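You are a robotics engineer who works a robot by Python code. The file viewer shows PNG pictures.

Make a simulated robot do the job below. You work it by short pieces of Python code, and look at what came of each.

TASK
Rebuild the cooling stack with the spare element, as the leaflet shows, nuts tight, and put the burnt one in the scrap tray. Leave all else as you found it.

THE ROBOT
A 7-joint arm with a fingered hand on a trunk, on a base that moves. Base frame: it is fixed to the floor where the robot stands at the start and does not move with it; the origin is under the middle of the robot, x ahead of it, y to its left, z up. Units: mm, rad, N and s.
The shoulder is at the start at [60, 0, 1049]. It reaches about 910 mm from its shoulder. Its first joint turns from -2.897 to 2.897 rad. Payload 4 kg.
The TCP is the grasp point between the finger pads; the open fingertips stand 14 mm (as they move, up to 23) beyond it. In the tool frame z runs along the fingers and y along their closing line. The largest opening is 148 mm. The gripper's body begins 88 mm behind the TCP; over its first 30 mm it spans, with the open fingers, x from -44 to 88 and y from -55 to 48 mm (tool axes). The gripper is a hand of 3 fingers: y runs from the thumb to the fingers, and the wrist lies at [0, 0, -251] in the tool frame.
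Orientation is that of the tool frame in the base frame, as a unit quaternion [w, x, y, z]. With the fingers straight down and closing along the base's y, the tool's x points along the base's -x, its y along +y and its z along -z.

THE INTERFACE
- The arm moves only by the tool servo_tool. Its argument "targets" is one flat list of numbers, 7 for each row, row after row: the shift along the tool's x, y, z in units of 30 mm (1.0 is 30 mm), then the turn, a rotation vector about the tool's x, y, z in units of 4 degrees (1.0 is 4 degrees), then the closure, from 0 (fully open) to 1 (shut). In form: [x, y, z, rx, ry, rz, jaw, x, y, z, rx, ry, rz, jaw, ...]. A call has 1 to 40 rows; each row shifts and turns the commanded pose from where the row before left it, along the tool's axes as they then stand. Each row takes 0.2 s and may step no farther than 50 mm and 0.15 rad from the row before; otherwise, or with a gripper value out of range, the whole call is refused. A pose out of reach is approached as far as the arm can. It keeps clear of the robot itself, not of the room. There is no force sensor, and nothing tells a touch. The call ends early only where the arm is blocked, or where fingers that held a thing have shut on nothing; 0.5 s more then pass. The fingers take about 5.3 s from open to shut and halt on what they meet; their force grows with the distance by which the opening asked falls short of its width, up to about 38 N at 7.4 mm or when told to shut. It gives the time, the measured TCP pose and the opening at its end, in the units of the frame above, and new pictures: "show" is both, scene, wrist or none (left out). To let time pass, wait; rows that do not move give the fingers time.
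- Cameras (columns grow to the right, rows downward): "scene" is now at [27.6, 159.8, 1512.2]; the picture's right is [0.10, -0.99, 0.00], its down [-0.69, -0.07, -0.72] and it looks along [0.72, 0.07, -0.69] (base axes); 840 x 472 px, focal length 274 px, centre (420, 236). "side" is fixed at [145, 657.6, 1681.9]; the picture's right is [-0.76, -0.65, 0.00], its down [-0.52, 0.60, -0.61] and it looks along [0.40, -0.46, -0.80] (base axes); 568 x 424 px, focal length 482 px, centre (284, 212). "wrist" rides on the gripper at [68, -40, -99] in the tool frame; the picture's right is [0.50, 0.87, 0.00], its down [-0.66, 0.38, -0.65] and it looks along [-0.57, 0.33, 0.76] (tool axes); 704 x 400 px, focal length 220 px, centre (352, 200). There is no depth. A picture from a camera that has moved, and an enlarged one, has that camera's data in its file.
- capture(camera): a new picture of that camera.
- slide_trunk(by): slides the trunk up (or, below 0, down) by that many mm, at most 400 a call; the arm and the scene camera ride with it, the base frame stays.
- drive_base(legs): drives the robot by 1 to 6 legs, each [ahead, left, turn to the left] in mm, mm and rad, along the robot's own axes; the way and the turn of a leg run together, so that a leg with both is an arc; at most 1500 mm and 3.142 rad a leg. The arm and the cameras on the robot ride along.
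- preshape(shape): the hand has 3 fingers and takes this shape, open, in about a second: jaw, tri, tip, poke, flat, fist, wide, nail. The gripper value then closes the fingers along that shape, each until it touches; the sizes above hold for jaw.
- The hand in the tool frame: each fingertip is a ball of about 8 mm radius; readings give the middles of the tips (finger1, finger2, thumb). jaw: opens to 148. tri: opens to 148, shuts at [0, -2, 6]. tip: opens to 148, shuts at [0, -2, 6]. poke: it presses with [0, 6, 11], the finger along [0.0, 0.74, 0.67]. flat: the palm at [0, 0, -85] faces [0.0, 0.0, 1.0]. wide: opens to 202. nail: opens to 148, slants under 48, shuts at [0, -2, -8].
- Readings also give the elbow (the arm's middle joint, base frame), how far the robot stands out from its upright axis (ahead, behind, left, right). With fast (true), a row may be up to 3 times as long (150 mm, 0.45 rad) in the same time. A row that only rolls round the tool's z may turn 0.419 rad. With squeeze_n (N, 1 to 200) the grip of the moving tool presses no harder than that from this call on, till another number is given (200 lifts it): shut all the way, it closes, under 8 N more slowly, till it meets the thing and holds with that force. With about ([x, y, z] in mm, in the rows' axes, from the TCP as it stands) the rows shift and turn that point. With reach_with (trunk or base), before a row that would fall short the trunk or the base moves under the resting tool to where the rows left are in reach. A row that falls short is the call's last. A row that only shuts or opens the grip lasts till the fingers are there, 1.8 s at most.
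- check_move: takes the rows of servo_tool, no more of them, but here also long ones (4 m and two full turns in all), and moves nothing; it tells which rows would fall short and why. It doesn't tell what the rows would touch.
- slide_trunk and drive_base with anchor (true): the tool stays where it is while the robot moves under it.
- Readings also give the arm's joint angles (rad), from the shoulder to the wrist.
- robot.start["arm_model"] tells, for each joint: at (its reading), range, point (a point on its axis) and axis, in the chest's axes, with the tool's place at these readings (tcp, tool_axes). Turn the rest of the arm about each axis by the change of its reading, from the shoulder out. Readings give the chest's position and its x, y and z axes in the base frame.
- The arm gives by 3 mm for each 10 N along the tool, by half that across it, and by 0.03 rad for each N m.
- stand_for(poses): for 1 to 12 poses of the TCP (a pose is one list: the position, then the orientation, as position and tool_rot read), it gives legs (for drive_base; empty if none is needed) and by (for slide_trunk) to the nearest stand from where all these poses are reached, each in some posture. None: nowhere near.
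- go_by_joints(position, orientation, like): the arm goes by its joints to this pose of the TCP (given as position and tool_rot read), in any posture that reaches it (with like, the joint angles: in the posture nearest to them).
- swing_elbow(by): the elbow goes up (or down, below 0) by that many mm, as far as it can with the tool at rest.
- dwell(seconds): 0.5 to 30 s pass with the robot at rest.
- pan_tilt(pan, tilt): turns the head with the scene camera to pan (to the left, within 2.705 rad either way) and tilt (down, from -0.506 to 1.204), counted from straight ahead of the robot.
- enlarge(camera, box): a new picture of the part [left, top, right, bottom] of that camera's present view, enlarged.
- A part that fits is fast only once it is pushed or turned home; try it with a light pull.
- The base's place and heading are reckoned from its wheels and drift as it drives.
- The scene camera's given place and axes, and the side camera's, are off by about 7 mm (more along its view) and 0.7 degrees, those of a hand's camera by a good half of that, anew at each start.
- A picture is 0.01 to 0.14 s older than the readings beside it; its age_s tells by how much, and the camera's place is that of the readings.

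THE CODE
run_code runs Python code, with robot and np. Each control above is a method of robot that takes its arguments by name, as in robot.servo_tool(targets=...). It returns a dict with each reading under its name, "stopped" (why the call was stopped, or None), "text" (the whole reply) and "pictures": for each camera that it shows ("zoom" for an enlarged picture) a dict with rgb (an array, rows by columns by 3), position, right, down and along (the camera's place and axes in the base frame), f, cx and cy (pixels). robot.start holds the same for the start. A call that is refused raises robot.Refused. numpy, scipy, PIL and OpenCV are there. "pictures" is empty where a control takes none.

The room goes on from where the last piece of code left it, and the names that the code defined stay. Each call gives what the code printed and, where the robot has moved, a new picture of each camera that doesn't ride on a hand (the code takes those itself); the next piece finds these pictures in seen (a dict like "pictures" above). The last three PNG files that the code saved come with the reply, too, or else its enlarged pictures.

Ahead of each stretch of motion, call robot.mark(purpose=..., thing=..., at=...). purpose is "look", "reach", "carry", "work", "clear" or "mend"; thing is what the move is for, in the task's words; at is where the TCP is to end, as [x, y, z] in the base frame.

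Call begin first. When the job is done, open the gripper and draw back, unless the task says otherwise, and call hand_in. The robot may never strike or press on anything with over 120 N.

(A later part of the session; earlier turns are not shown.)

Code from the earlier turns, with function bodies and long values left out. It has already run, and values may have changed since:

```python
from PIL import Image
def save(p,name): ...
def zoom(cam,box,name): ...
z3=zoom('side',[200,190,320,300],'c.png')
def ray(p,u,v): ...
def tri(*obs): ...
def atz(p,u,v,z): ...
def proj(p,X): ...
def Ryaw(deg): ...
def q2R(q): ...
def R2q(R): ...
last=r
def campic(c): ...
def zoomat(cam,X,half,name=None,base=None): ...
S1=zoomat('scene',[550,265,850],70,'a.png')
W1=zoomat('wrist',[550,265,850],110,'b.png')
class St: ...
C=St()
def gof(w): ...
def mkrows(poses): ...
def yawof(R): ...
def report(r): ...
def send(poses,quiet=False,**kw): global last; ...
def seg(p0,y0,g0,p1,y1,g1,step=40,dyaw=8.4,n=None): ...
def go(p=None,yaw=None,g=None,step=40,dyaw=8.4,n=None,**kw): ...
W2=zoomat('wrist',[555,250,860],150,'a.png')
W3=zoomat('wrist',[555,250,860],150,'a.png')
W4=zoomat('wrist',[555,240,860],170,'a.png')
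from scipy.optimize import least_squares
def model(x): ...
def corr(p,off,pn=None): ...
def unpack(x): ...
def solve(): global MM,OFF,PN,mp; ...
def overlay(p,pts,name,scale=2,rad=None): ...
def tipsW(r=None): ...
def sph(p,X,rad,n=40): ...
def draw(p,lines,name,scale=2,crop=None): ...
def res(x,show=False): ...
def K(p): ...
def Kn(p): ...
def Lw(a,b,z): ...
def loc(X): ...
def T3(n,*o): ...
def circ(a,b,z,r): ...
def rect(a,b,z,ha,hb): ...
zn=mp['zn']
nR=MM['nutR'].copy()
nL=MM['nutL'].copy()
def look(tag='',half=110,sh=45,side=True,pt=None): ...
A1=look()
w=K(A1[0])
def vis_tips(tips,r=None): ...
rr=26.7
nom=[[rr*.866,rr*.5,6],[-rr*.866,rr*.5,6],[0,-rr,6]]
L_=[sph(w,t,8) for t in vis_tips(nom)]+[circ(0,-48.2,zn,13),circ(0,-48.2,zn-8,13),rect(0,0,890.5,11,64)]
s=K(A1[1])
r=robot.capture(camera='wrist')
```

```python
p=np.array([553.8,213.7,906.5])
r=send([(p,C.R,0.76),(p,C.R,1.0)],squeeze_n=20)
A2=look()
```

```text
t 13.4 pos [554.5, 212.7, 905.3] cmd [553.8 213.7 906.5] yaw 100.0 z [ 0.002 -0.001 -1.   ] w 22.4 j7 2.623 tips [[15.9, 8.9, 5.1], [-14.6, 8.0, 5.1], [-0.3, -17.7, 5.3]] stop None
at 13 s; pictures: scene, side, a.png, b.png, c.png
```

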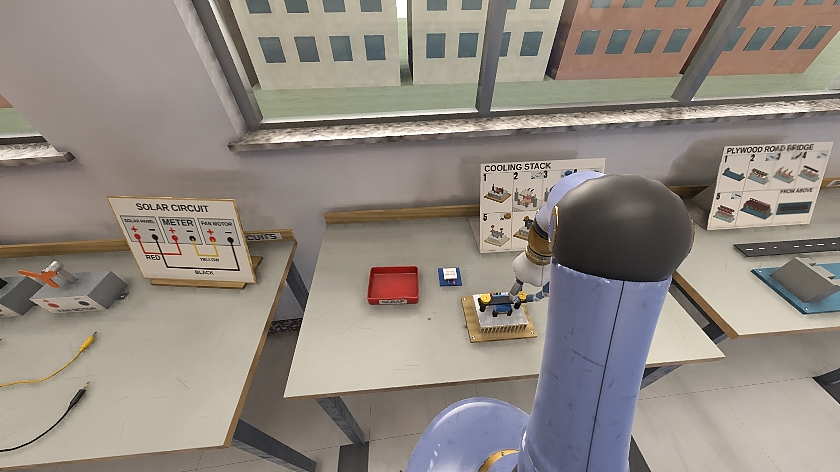

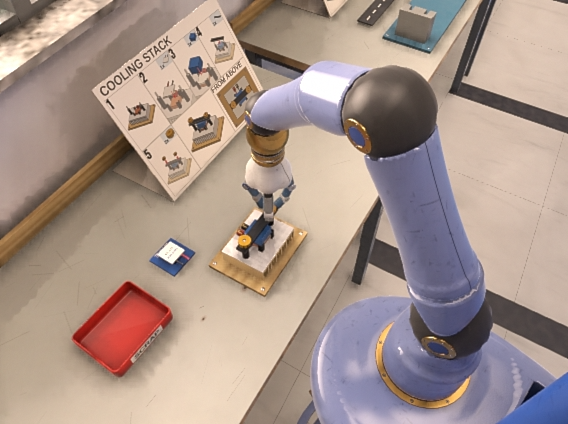

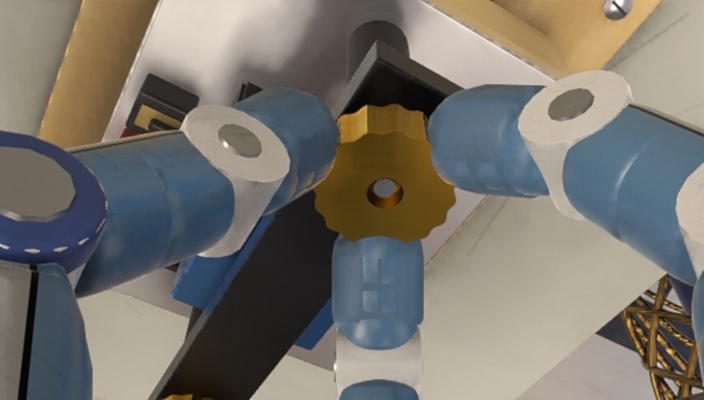

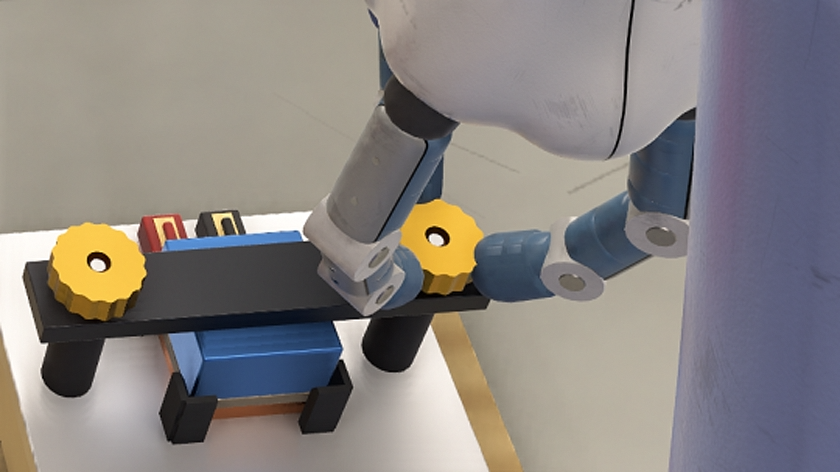

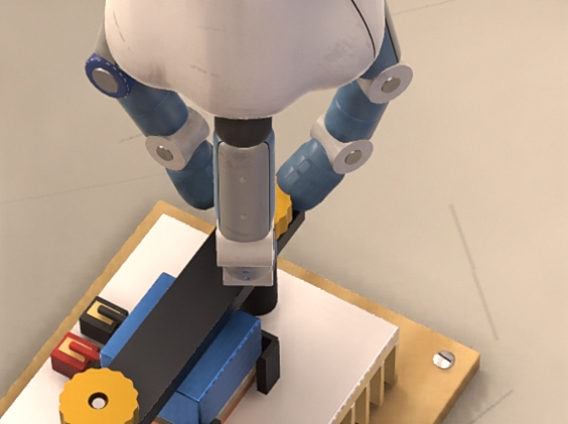

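```python
robot.mark(purpose='work',thing='right nut',at=[555,212.3,905])
r=go(yaw=-204,dyaw=14)
A3=look(side=False)
```

```text
t 14.6 pos [554.1, 212.6, 905.5] cmd [553.8 213.7 906.5] yaw 155.8 z [-0.001 -0.004 -1.   ] w 21.5 j7 1.742 tips [[15.1, 10.0, 5.4], [-15.6, 7.0, 4.8], [0.3, -16.2, 5.5]] stop None
at 15 s; pictures: scene, side, a.png, b.png
```

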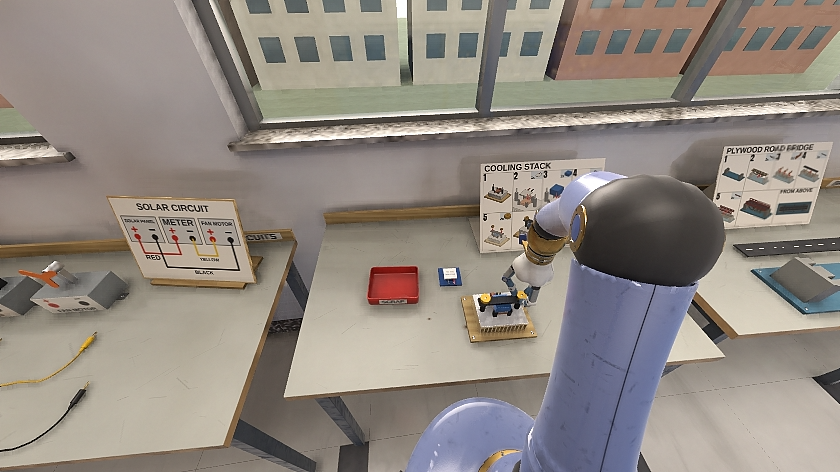

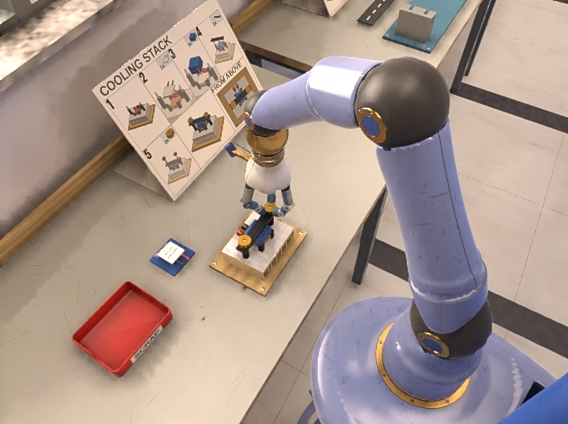

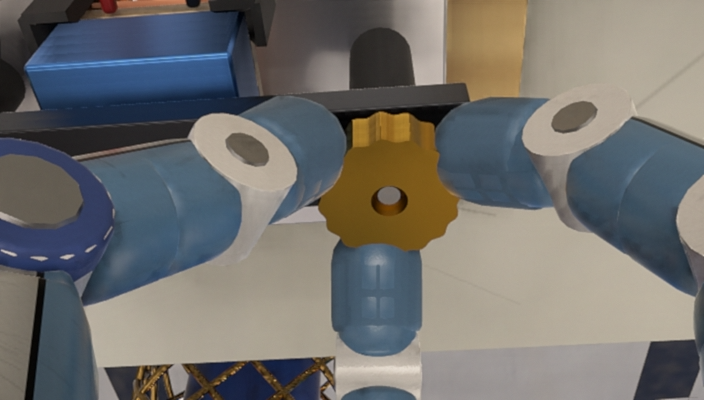

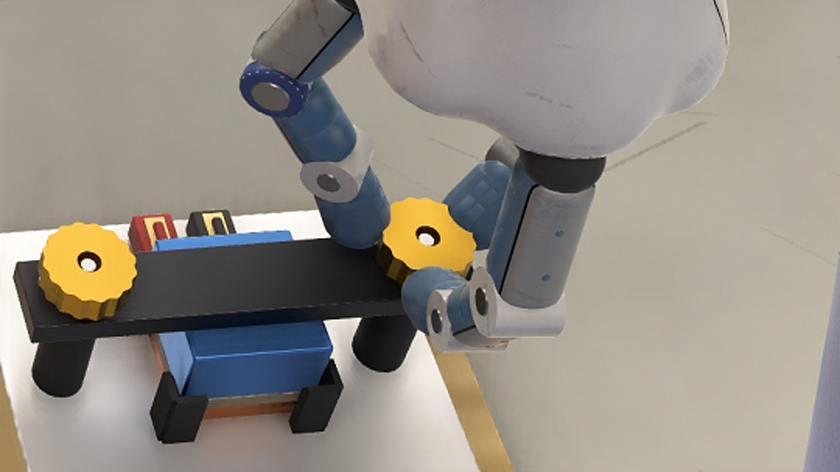

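```python
from scipy.ndimage import map_coordinates
def ortho(p,cx,cy,z,half=20,res_=0.1,th=0):
    # top view: up = +x (turned by th), left = +y
    n=int(2*half/res_); g=(np.arange(n)+.5)*res_-half
    A,B=np.meshgrid(-g,-g,indexing='ij'); c,s=np.cos(th),np.sin(th)
    X=np.stack([cx+c*A-s*B,cy+s*A+c*B,np.full_like(A,z)],-1).reshape(-1,3)
    uv=proj(p,X)-0.5
    return np.stack([map_coordinates(p['rgb'][...,k].astype(float),[uv[:,1],uv[:,0]],order=1) for k in range(3)],-1).reshape(n,n,3).astype(np.uint8)
ims=[ortho(K(a[1]),nR[0],nR[1],zn) for a in (A1,A2,A3)]
imw=[ortho(K(a[0]),nR[0],nR[1],zn) for a in (A1,A2,A3)]
Image.fromarray(np.vstack([np.hstack(ims),np.hstack(imw)])).save('a.png')
```

```text
at 15 s; pictures: a.png
```

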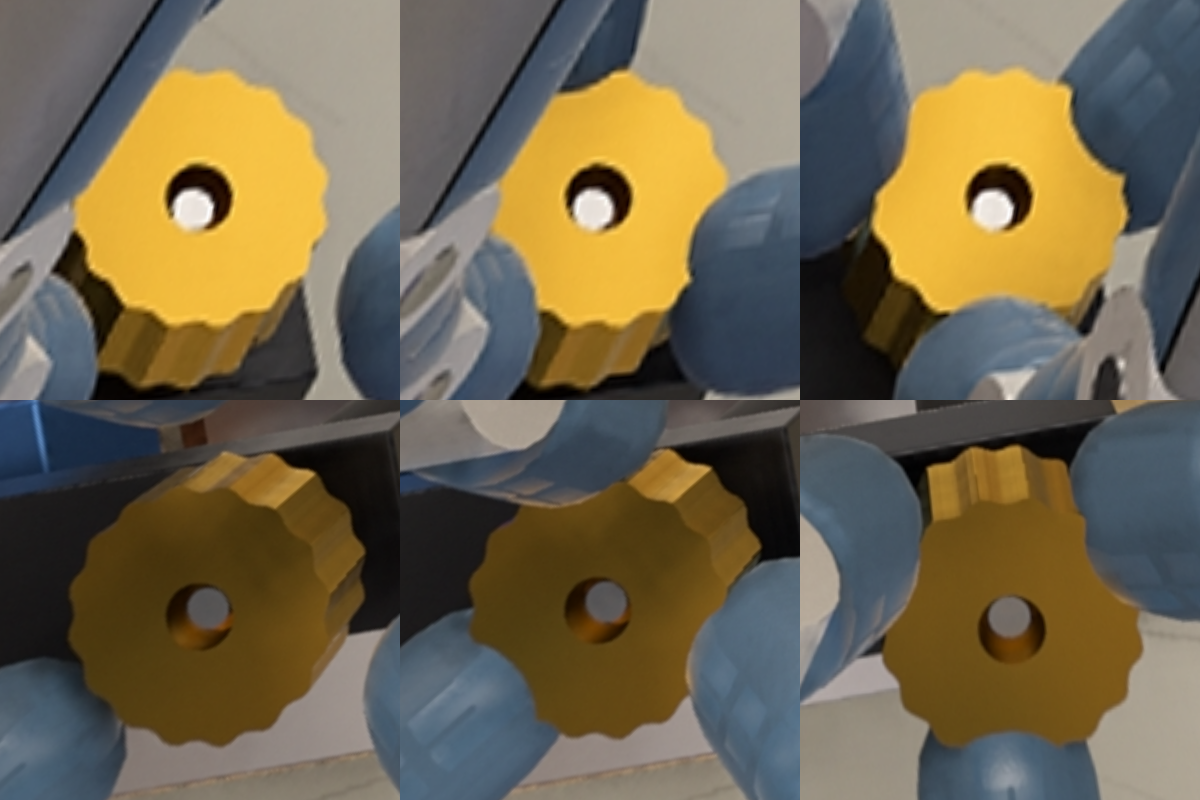

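```python
r=go(yaw=62,dyaw=23)
A4=look(side=False)
ims=[ortho(K(a[1]),nR[0],nR[1],zn) for a in (A1,A3,A4)]
imw=[ortho(K(a[0]),nR[0],nR[1],zn,th=np.radians(y+30)) for a,y in ((A2,-260),(A3,-204),(A4,62))]
Image.fromarray(np.vstack([np.hstack(ims),np.hstack(imw)])).save('c.png')
```

```text
t 17.5 pos [556.1, 214.4, 906.0] cmd [553.8 213.7 906.5] yaw 62.0 z [ 0.005 -0.001 -1.   ] w 21.4 j7 -2.478 tips [[16.4, 7.6, 5.3], [-12.6, 9.1, 5.4], [0.3, -16.2, 5.5]] stop None
at 17 s; pictures: scene, side, a.png, b.png, c.png
```

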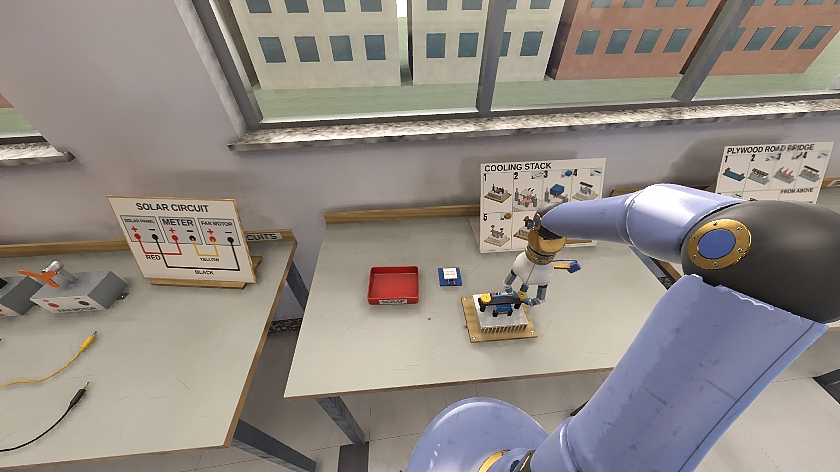

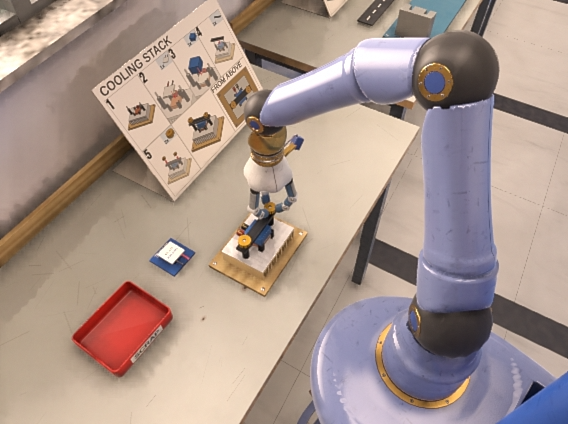

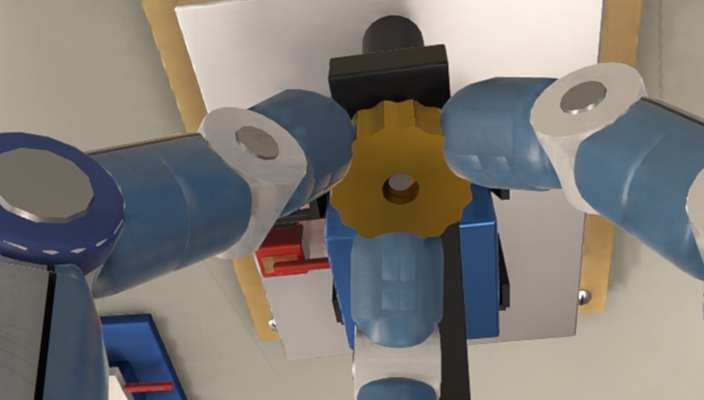

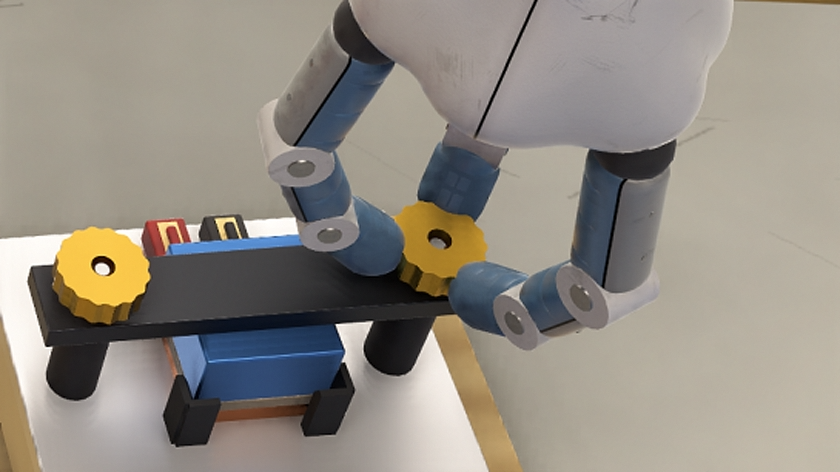

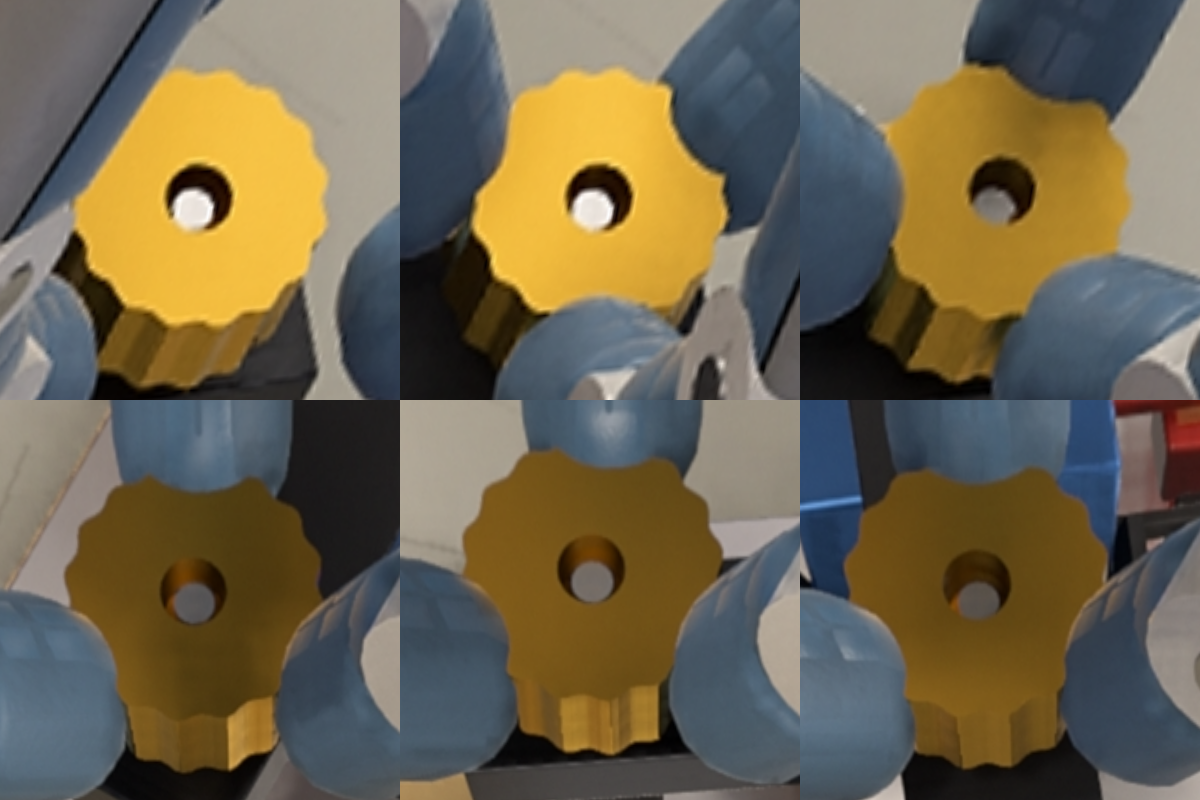

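```python
from scipy import ndimage as ndi
def nut_h(n,zguess,cam='scene',show=None):
    p=zoomat(cam,[n[0],n[1],zguess],45 if cam=='scene' else 47); q=K(p)
    im=ortho(q,n[0],n[1],zguess); f=im.astype(float)
    yy,xx=np.mgrid[:400,:400]; rr=np.hypot(yy-200,xx-200)
    yel=(f[...,0]>1.6*f[...,2]+20)
    ref=np.median(f[yel&(rr<90)],0)
    face=yel&(f[...,0]>0.72*ref[0])
    holes=ndi.binary_fill_holes(face)&~face
    holes=ndi.binary_fill_holes(ndi.binary_closing(holes,iterations=4))
    lab,k=ndi.label(holes)
    if show: Image.fromarray(im).save(show)
    if k==0: return None
    sz=ndi.sum(holes,lab,range(1,k+1)); i=np.argmax(sz)+1; cy,cx=ndi.center_of_mass(lab==i)
    d=np.array([-(cy+.5-200),-(cx+.5-200)])*0.1
    h=np.array(n[:2])-q['position'][:2]; D=np.linalg.norm(h); h/=D
    return round(zguess+float(d@h)*(q['position'][2]-zguess)/D,2), round(float(np.cross(np.r_[h,0],np.r_[d,0])[2]),2), round(float(np.sqrt(sz.max()/np.pi)*.2),1)
print(nut_h(nR,905),nut_h(nL,904))
YA,YB=-274,84
def stroke_off(xy,zg,pull=2.5,sq=20):
    p=np.array([xy[0],xy[1],zg]); p2=p+[0,0,pull]
    ps=[(C.p,C.R,0.77),(p,C.R,0.77)]+seg(p,C.yaw,.77,p,YA,.77,dyaw=23.9)+[(p,Ryaw(YA),1.0),(p2,Ryaw(YA+6),1.0)]+seg(p2,YA+6,1,p2,YB,1,dyaw=23.9)
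    r=send(ps,squeeze_n=sq); C.yaw=YB; return r
ps=seg(C.p,C.yaw,.77,C.p,YA,.77,dyaw=23.9)+seg(C.p,YA,.77,C.p,YB,.77,dyaw=23.9)
print(robot.check_move(targets=mkrows(ps))['text'])
```

```text
(np.float64(905.25), 0.15, 6.8) (np.float64(904.37), -0.25, 6.7)
every row is in reach
fingertips at the last pose, as now bent (base frame): [[545.0, 197.0, 900.0], [547.0, 227.0, 900.0], [571.0, 211.0, 900.0]]
at 17 s; pictures: scene, side, 084_zoom.png, 086_zoom.png
```

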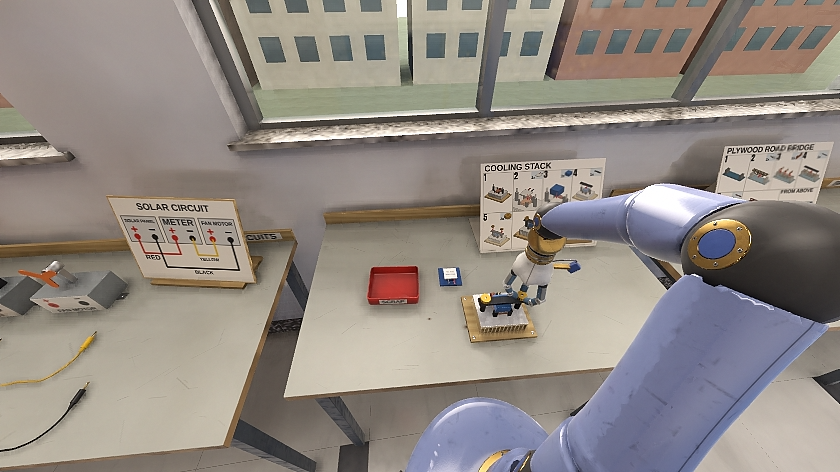

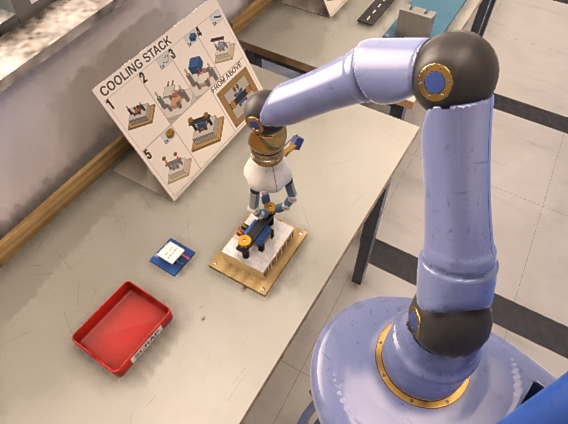

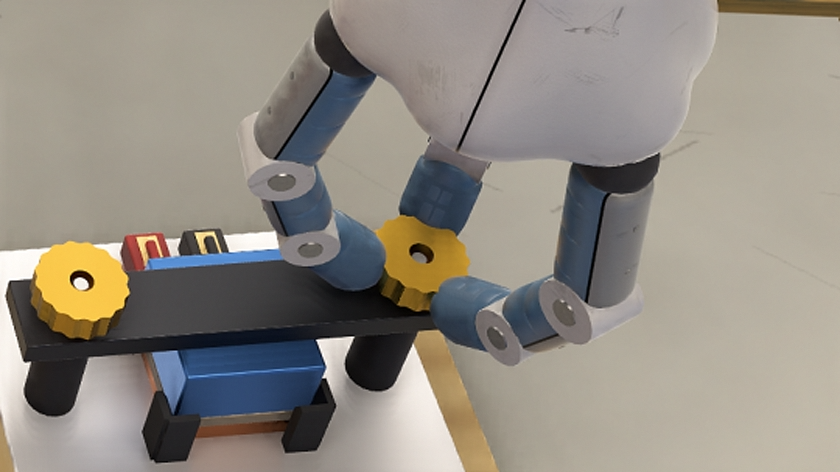

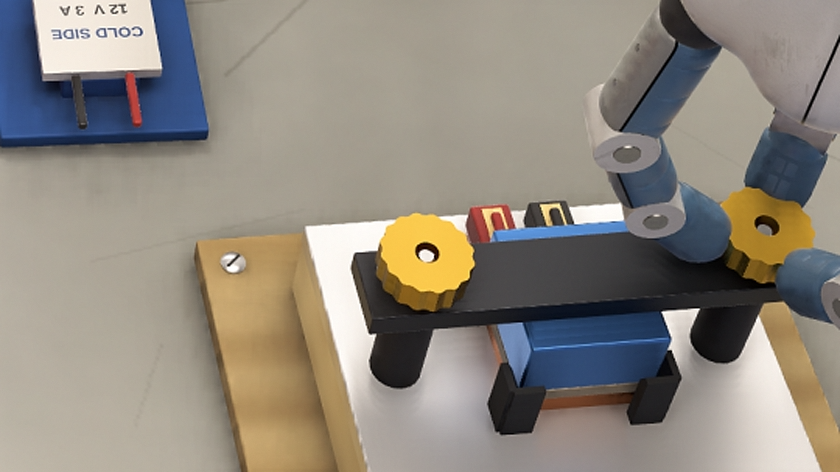

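```python
YA,YB=-278,74
xyR=[553.6,213.3]
r=stroke_off(xyR,906.5)
print(nut_h(nR,906),nut_h(nL,904)); A5=look(side=False)
```

```text
t 26.8 pos [553.1, 212.6, 906.8] cmd [553.6 213.3 909. ] yaw 74.0 z [-0.    -0.003 -1.   ] w 22.0 j7 -2.658 tips [[13.7, 7.6, 4.9], [-13.4, 9.1, 5.0], [0.8, -17.9, 5.0]] stop None
(np.float64(906.31), 0.3, 6.7) (np.float64(904.45), -0.16, 6.7)
at 27 s; pictures: scene, side, a.png, b.png
```

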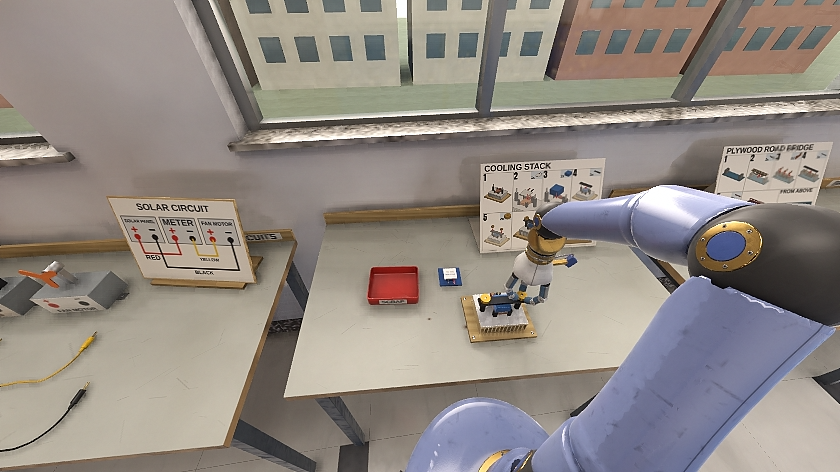

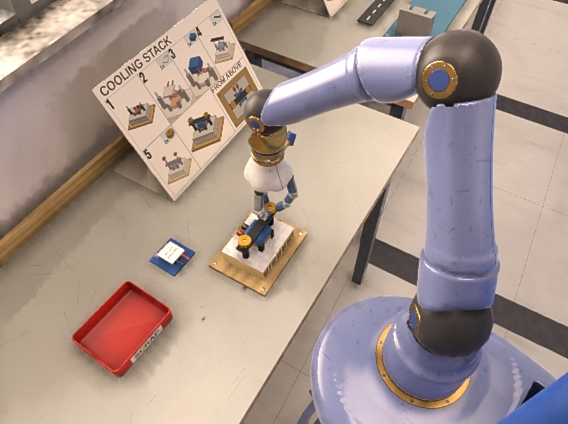

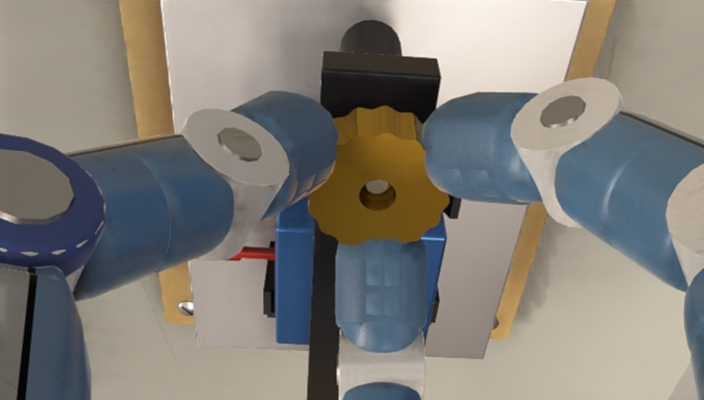

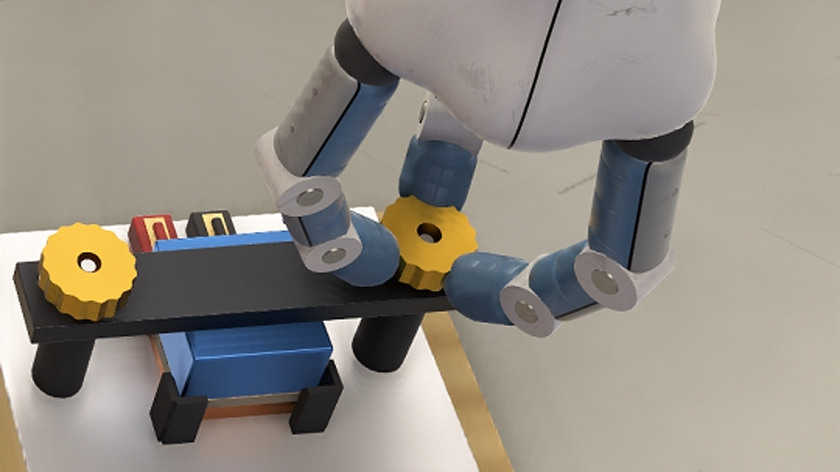

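```python
h=906.31; histR=[904.37,905.25,906.31]
for i in range(4):
    r=stroke_off(xyR,906.3+h-905.25)
    m=nut_h(nR,h+1); print(m)
    if r['stopped'] or m is None: break
    d=m[0]-h; h=m[0]; histR.append(h)
    if not 0.6<d<1.45: break
A6=look(side=False)
```

```text
t 36.2 pos [553.6, 211.9, 908.4] cmd [553.6 213.3 909.9] yaw 74.2 z [ 0.  0. -1.] w 21.9 j7 -2.683 tips [[13.7, 8.2, 5.0], [-13.4, 9.1, 5.0], [0.8, -17.9, 5.0]] stop None
(np.float64(907.23), 0.41, 6.7)
t 45.5 pos [553.1, 212.1, 908.7] cmd [553.6 213.3 910.8] yaw 74.2 z [ 0.001 -0.002 -1.   ] w 21.3 j7 -2.693 tips [[14.8, 7.6, 5.0], [-15.4, 7.7, 6.6], [-0.3, -16.6, 5.5]] stop None
(np.float64(908.21), 0.41, 6.7)
t 54.9 pos [554.7, 213.2, 911.8] cmd [553.6 213.3 911.8] yaw 74.2 z [ 0.002 -0.003 -1.   ] w 18.4 j7 -2.704 tips [[15.7, 7.4, 5.6], [-13.3, 7.6, 5.1], [-0.4, -16.8, 5.9]] stop None
(np.float64(911.65), -0.84, 6.7)
at 55 s; pictures: scene, side, a.png, b.png
```

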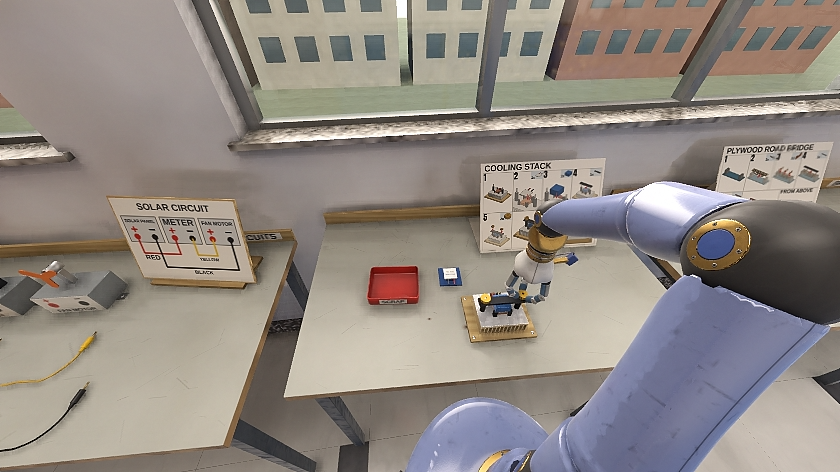

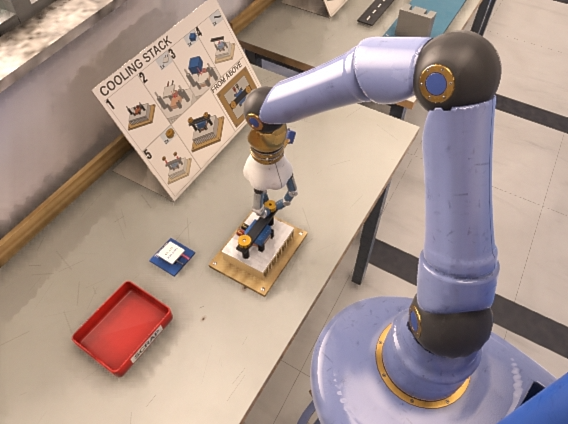

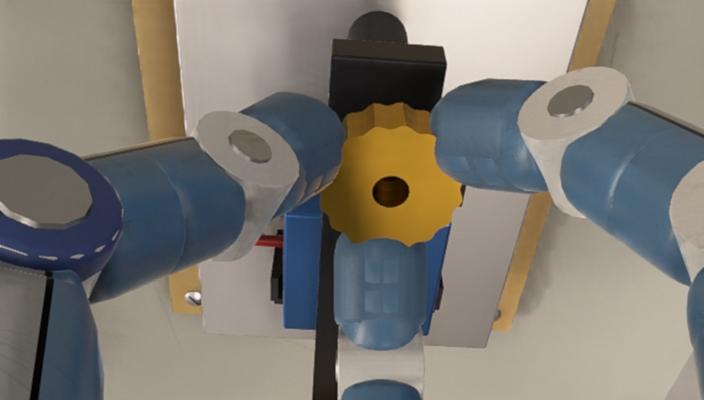

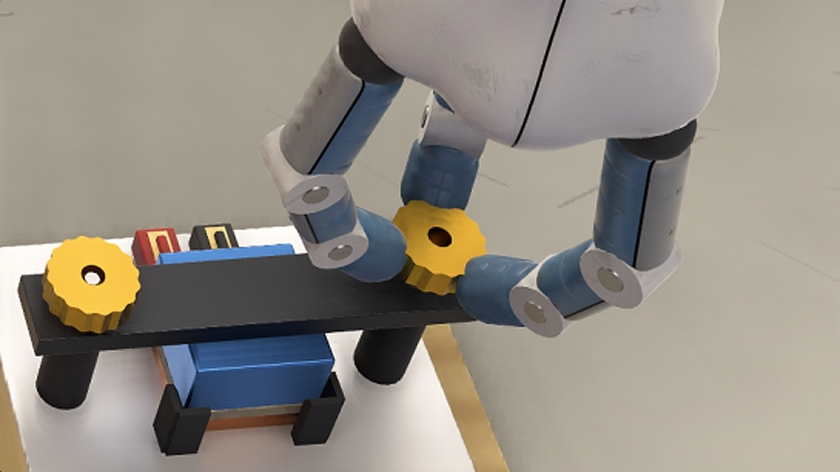

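```python
def fit_circle(obs,X0,rad=13,centers=()):
    def f(x):
        n=np.array([x[3],x[4],1]);n/=np.linalg.norm(n);r=[]
        for p,pts_ in obs:
            for u,v in pts_:
                o,d=ray(p,u,v);X=o+d*((x[:3]-o)@n)/(d@n);r.append(np.linalg.norm(X-x[:3])-rad)
        for p,u,v in centers:
            o,d=ray(p,u,v);r+=list(np.cross(x[:3]-o,d))
        return r
    s=least_squares(f,np.r_[X0,0,0]);return s.x[:3],np.degrees(np.arctan(s.x[3:])),np.std(s.fun)
wp=[(320,196),(410,246),(431,239),(448,225),(459,206),(462,186),(430,134),(409,127),(386,126),(363,131),(344,143)]
sp=[(487,245),(482,228),(414,200),(400,206),(391,217),(409,259),(424,268),(441,274),(457,274)]
print(fit_circle([(K(A6[0]),wp)],[555,212,911]));print(fit_circle([(K(A6[1]),sp)],[555,212,911]))
# table height: board's lower edge and knots in the top
T3('boardNLb',(S1,532,933,2),(z3,302,411,1))
T3('knot',(S1,16,322,1),(W1,602,257,1))
for zz in (803,804,805): print(zz,proj(K(S1),Lw(-70,90,zz))*2,proj(K(S1),Lw(-70,-90,zz))*2)
print(proj(K(S1),Lw(-70,90,mp['zb']))*2,proj(K(S1),Lw(-70,-90,mp['zb']))*2)
Dn=zoomat('side',[555,212,910],47,'c.png')
```

```text
(array([553.039, 212.614, 910.178]), array([ 1.791, -5.033]), np.float64(0.11076549005350612))
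(array([551.942, 213.292, 915.645]), array([3.272, 0.523]), np.float64(0.10590389397871398))
boardNLb [-67.9  87.6 799. ] [0.3, 0.3]
knot [  9.9 191.4 802.5] [0.3, 0.3]
803 [526.143 933.979] [1317.25   868.779]
804 [526.707 931.931] [1318.553  866.698]
805 [527.273 929.879] [1319.858  864.613]
[530.861 916.86 ] [1328.136  851.387]
at 55 s; pictures: c.png
```

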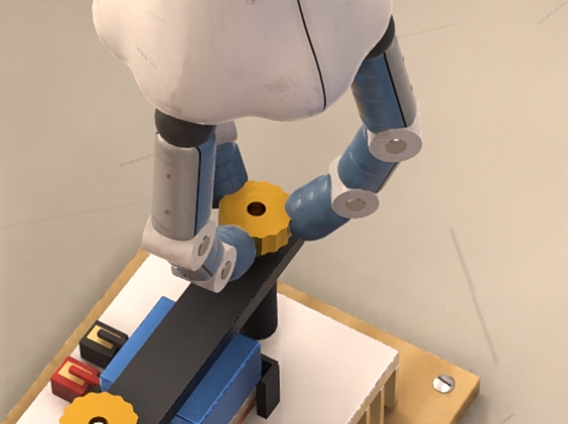

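```python
def path(wps,yaw=None,g=None,step=25,dyaw=8.4,ystart=0.0,yend=1.0,rad=20,nmin=1,slow0=None,slow1=None):
    """rounded polyline from the present command through wps; yaw and grip change along the way"""
    P_=[C.p.copy()]+[np.array(w,float) for w in wps]; dense=[P_[0]]
    for i in range(1,len(P_)-1):
        a,b,c=P_[i-1],P_[i],P_[i+1]; la,lc=np.linalg.norm(b-a),np.linalg.norm(c-b)
        r1=min(rad,la*.45); r2=min(rad*1.5,lc*.45); s=b+(a-b)/la*r1; e=b+(c-b)/lc*r2
        dense+=[(1-t)**2*s+2*t*(1-t)*b+t*t*e for t in np.linspace(0,1,15)]
    dense.append(P_[-1]); dense=np.array(dense); S=np.r_[0,np.cumsum(np.linalg.norm(np.diff(dense,axis=0),axis=1))]
    yaw=C.yaw if yaw is None else yaw; g=C.g if g is None else g
    ss=np.linspace(0,S[-1],600); v=np.full(600,float(step))
    if slow0: v=np.minimum(v,slow0+np.maximum(ss-12,0)*0.6)
    if slow1: v=np.minimum(v,slow1+np.maximum(S[-1]-ss-8,0)*0.6)
    tt=np.r_[0,np.cumsum(np.diff(ss)/v[1:])]
    n=int(np.ceil(max(tt[-1],abs(yaw-C.yaw)/dyaw/(yend-ystart),nmin))); out=[]
    for i in range(1,n+1):
        s=np.interp(i/n*tt[-1],tt,ss); p=np.array([np.interp(s,S,dense[:,k]) for k in range(3)])
        fy=np.clip((i/n-ystart)/(yend-ystart),0,1)
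        out.append((p,Ryaw(C.yaw+(yaw-C.yaw)*fy),C.g+(g-C.g)*i/n))
    return out
def move(wps,yaw=None,g=None,kw={},**k):
    ps=path(wps,yaw,g,**k); r=send(ps,**kw)
    if yaw is not None: C.yaw=yaw
    return r
ZT=803.3
parkR=np.array([556,416.]); parkL=np.array([486,412.])
robot.mark(purpose='carry',thing='right nut',at=[556,416,818])
r=move([[553.6,213.3,965],[556,416,965],[556,416,840]],yaw=-80,step=35,slow0=7,slow1=14,ystart=0.1,kw=dict(squeeze_n=8))
B1=look()
```

```text
t 59.5 pos [557.6, 415.6, 838.6] cmd [556. 416. 840.] yaw -80.3 z [-0.001 -0.002 -1.   ] w 19.5 j7 0.316 tips [[17.2, 9.4, 5.7], [-14.0, 8.6, 5.8], [-0.4, -16.8, 5.9]] stop None
at 60 s; pictures: scene, side, a.png, b.png, c.png
```

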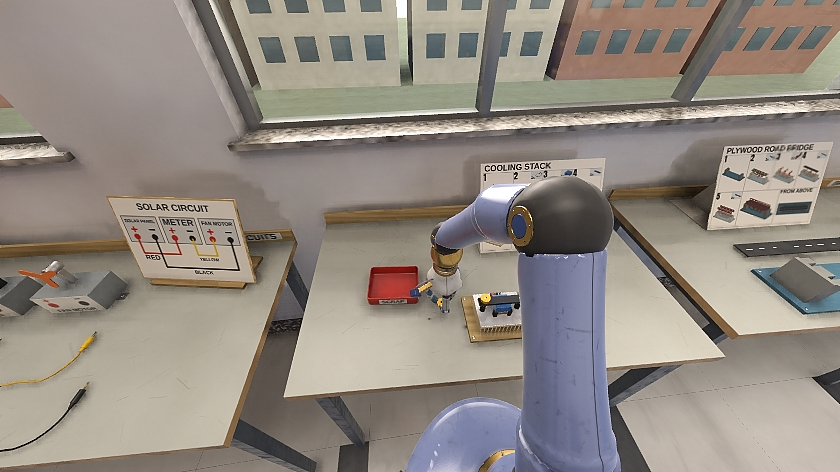

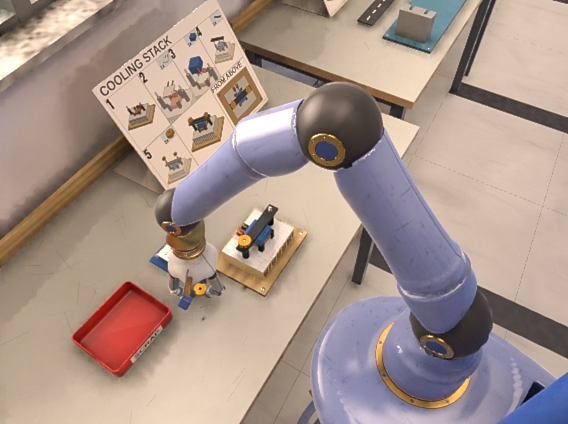

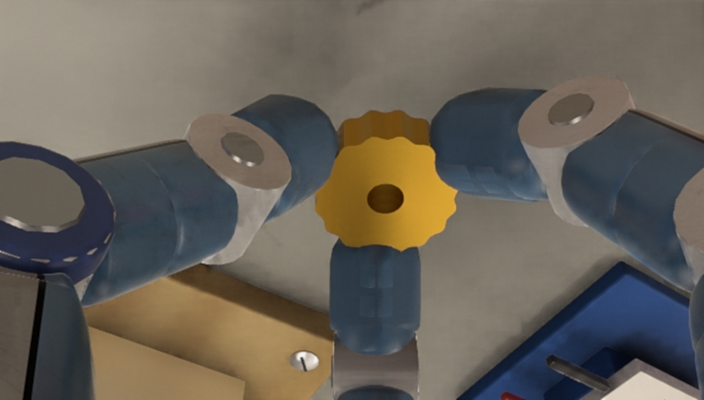

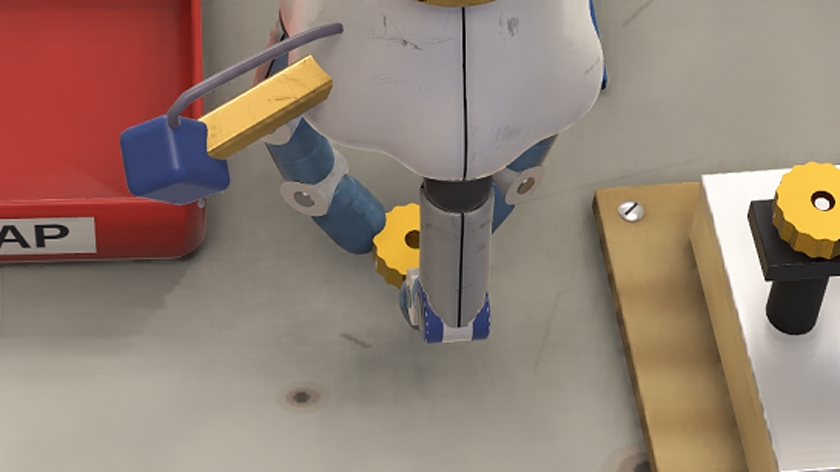

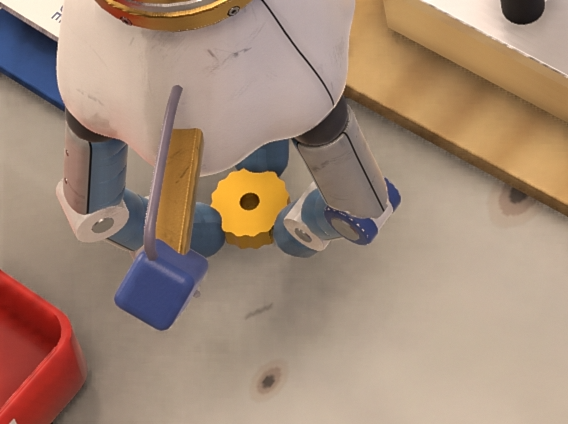

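```python
Ds=zoomat('side',[555,212,895],40,'a.png')
print(tri((K(B1[0]),385,198.5),(K(B1[2]),249,201.5),(K(B1[1]),416,239)))
wp=[(316,197),(321,216),(330,231),(346,243),(367,249),(390,251),(412,248),(431,238),(446,226),(455,210),(456,190),(425,144),(402,137),(379,138),(356,142),(337,156)]
print(fit_circle([(K(B1[0]),wp)],[557,415,836]))
print(np.array(B1[0]['position'])-q2R(last['tool_rot'])@np.array([68.4,-39.5,-98.7]))
```

```text
(array([556.71 , 418.347, 841.656]), [0.8, 1.3, 0.6])
(array([559.375, 415.018, 836.217]), array([-0.189,  0.127]), np.float64(0.16677075208796413))
[557.385 414.843 838.328]
at 60 s; pictures: a.png
```

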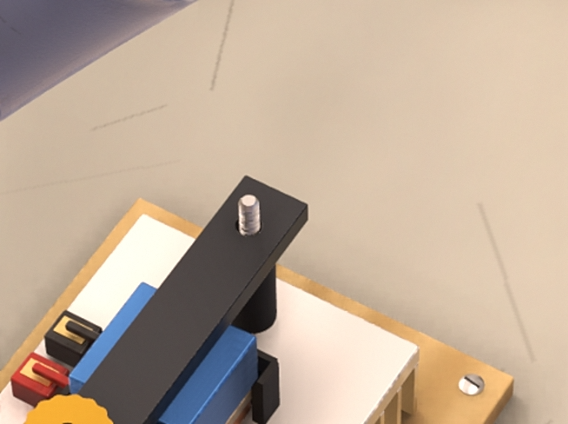

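```python
r=move([[556,416,818.3]],yaw=-100,step=10,slow1=4,yend=0.7)
B2=look()
def tcp_cam(p): 
    A=np.array([p['right'],p['down'],p['along']]).T
    At=np.array([[.5,.866,0],[-.655,.378,-.654],[-.567,.327,.756]]).T
    U,_,V=np.linalg.svd(A@At.T);R=U@V
    return p['position']-R@np.array([68.4,-39.5,-98.7]),R
print(tcp_cam(B2[0])[0],[(b[0]['cx'],b[0]['cy']) for b in (B1,B2)])
```

```text
t 60.7 pos [557.6, 415.1, 818.1] cmd [556.  416.  818.3] yaw -100.6 z [ 0.001 -0.002 -1.   ] w 19.4 j7 0.609 tips [[17.2, 9.4, 5.7], [-14.0, 8.6, 5.8], [-0.4, -16.8, 5.9]] stop None
[556.034 414.943 818.649] [(345.6, 256.0), (342.4, 252.8)]
at 61 s; pictures: scene, side, a.png, b.png, c.png
```

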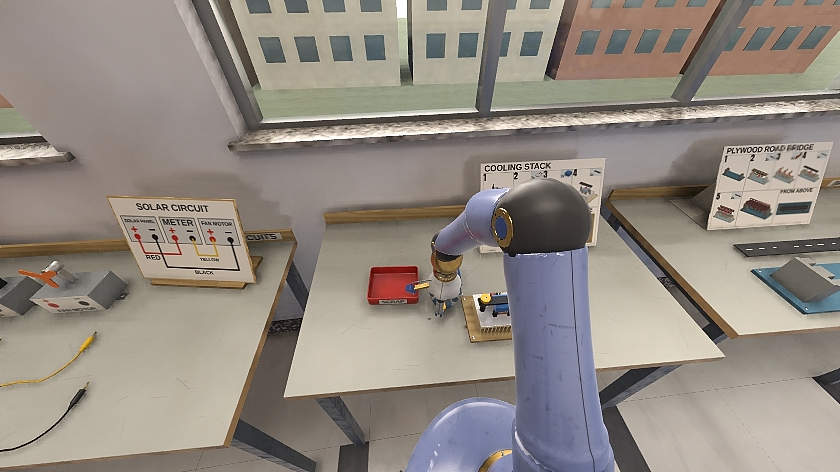

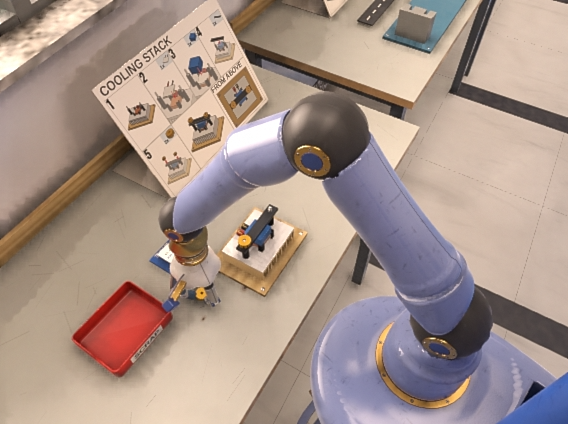

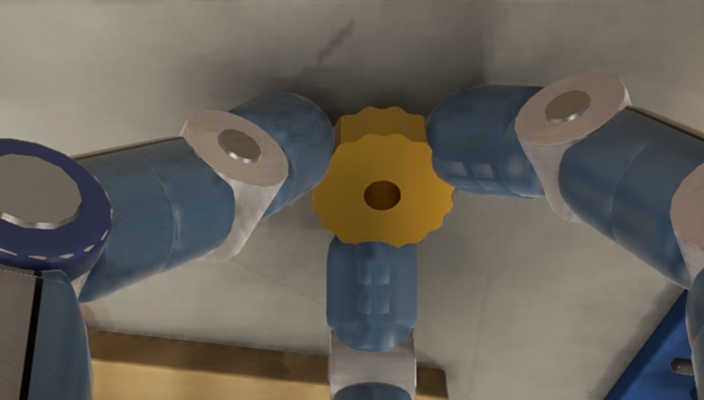

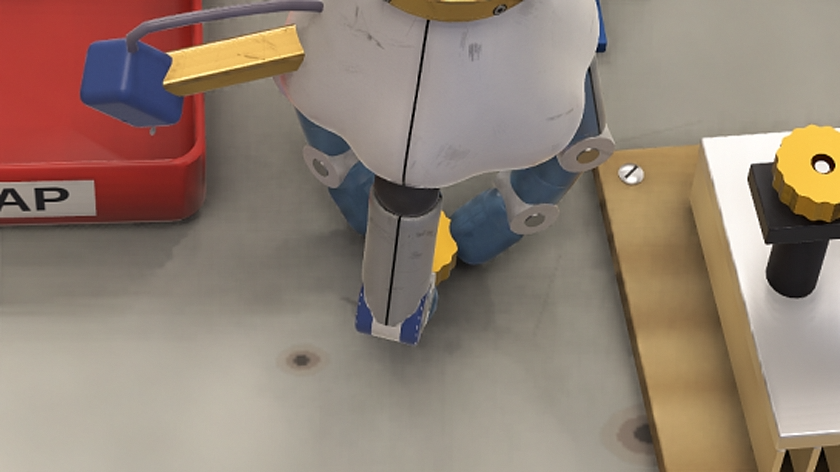

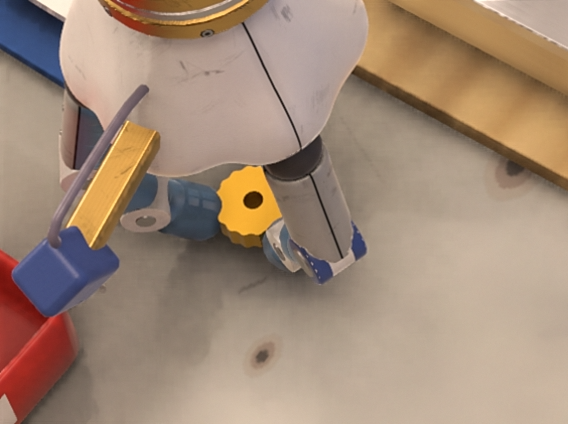

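```python
robot.mark(purpose='clear',thing='right nut',at=[556,416,818])
r=send([(C.p,C.R,0.75)])
B3=look()
print(tcp_cam(B3[0])[0],[(b[0]['cx'],b[0]['cy'],b[2]['cx'],b[2]['cy']) for b in (B2,B3)])
```

```text
t 62.4 pos [557.6, 415.2, 817.7] cmd [556.  416.  818.3] yaw -100.3 z [ 0.007 -0.002 -1.   ] w 36.3 j7 0.609 tips [[23.2, 13.1, 5.8], [-23.7, 13.1, 6.4], [-0.5, -26.3, 6.7]] stop None
[556.042 414.969 818.258] [(342.4, 252.8, 749.3, -289.5), (342.4, 252.8, 749.3, -289.5)]
at 62 s; pictures: scene, side, a.png, b.png, c.png
```

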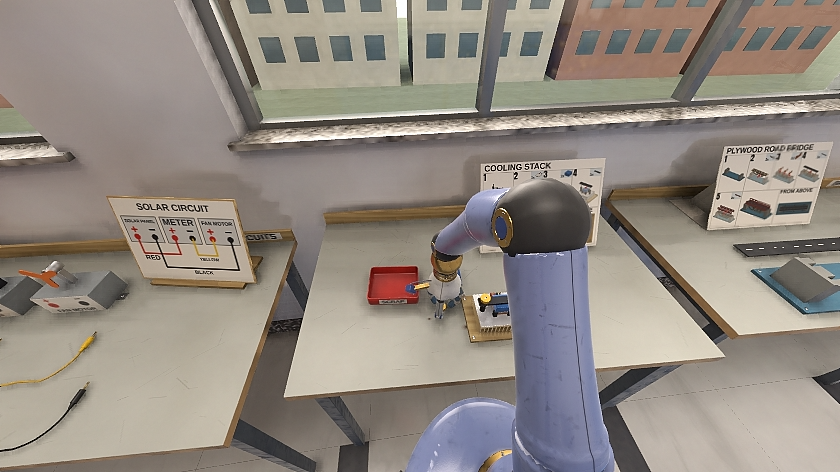

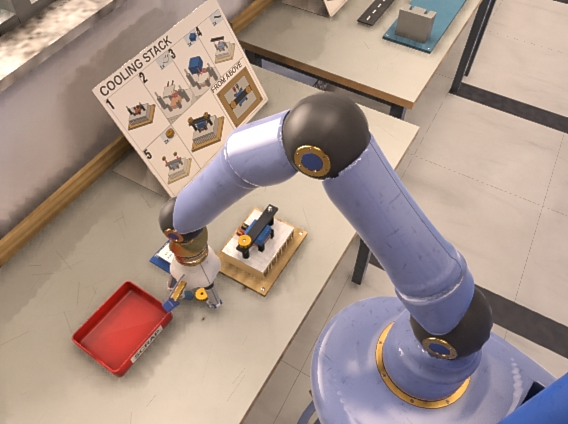

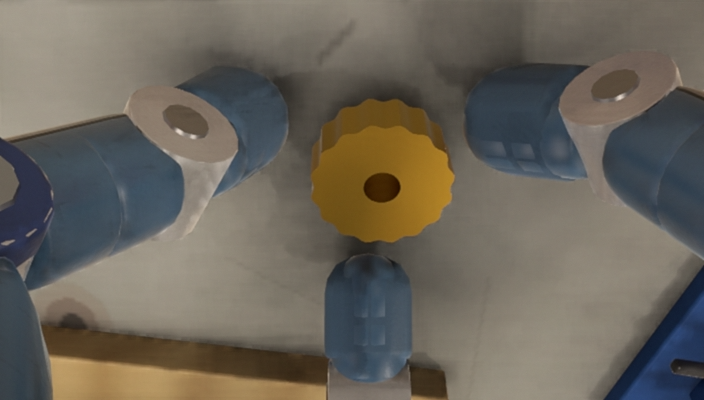

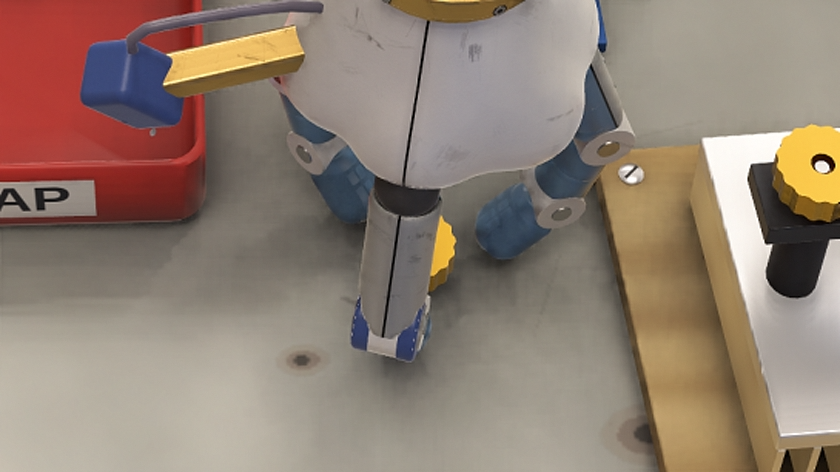

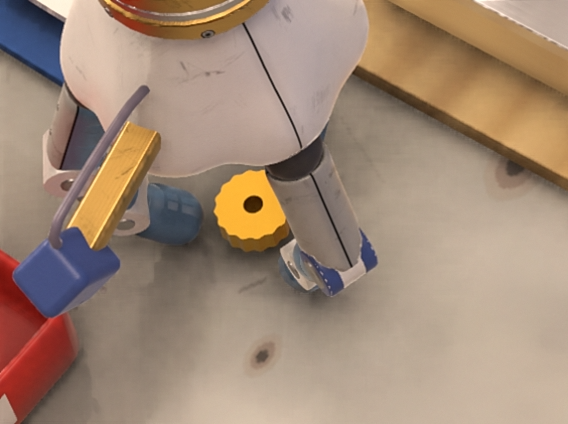

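```python
xyL=[537.1,308.1]
robot.mark(purpose='reach',thing='left nut',at=[538.2,307.1,905])
r=move([[556,416,945],[*xyL,945],[*xyL,906.5]],yaw=-266,g=0.75,step=35,slow0=12,slow1=8,ystart=0.05,yend=0.95)
B4=look()
w=K(B4[0]);print(tcp_cam(B4[0])[0])
Sp=zoomat('scene',[600,410,810],60,'b.png'); Dp=zoomat('side',[600,410,810],60,'c.png')
```

```text
t 67.3 pos [538.2, 307.4, 906.0] cmd [537.1 308.1 906.5] yaw 94.0 z [-0.004  0.001 -1.   ] w 36.3 j7 2.937 tips [[23.2, 13.1, 5.8], [-23.7, 13.1, 6.4], [-0.5, -26.3, 6.7]] stop None
[536.274 307.736 904.896]
at 67 s; pictures: scene, side, a.png, b.png, c.png
```

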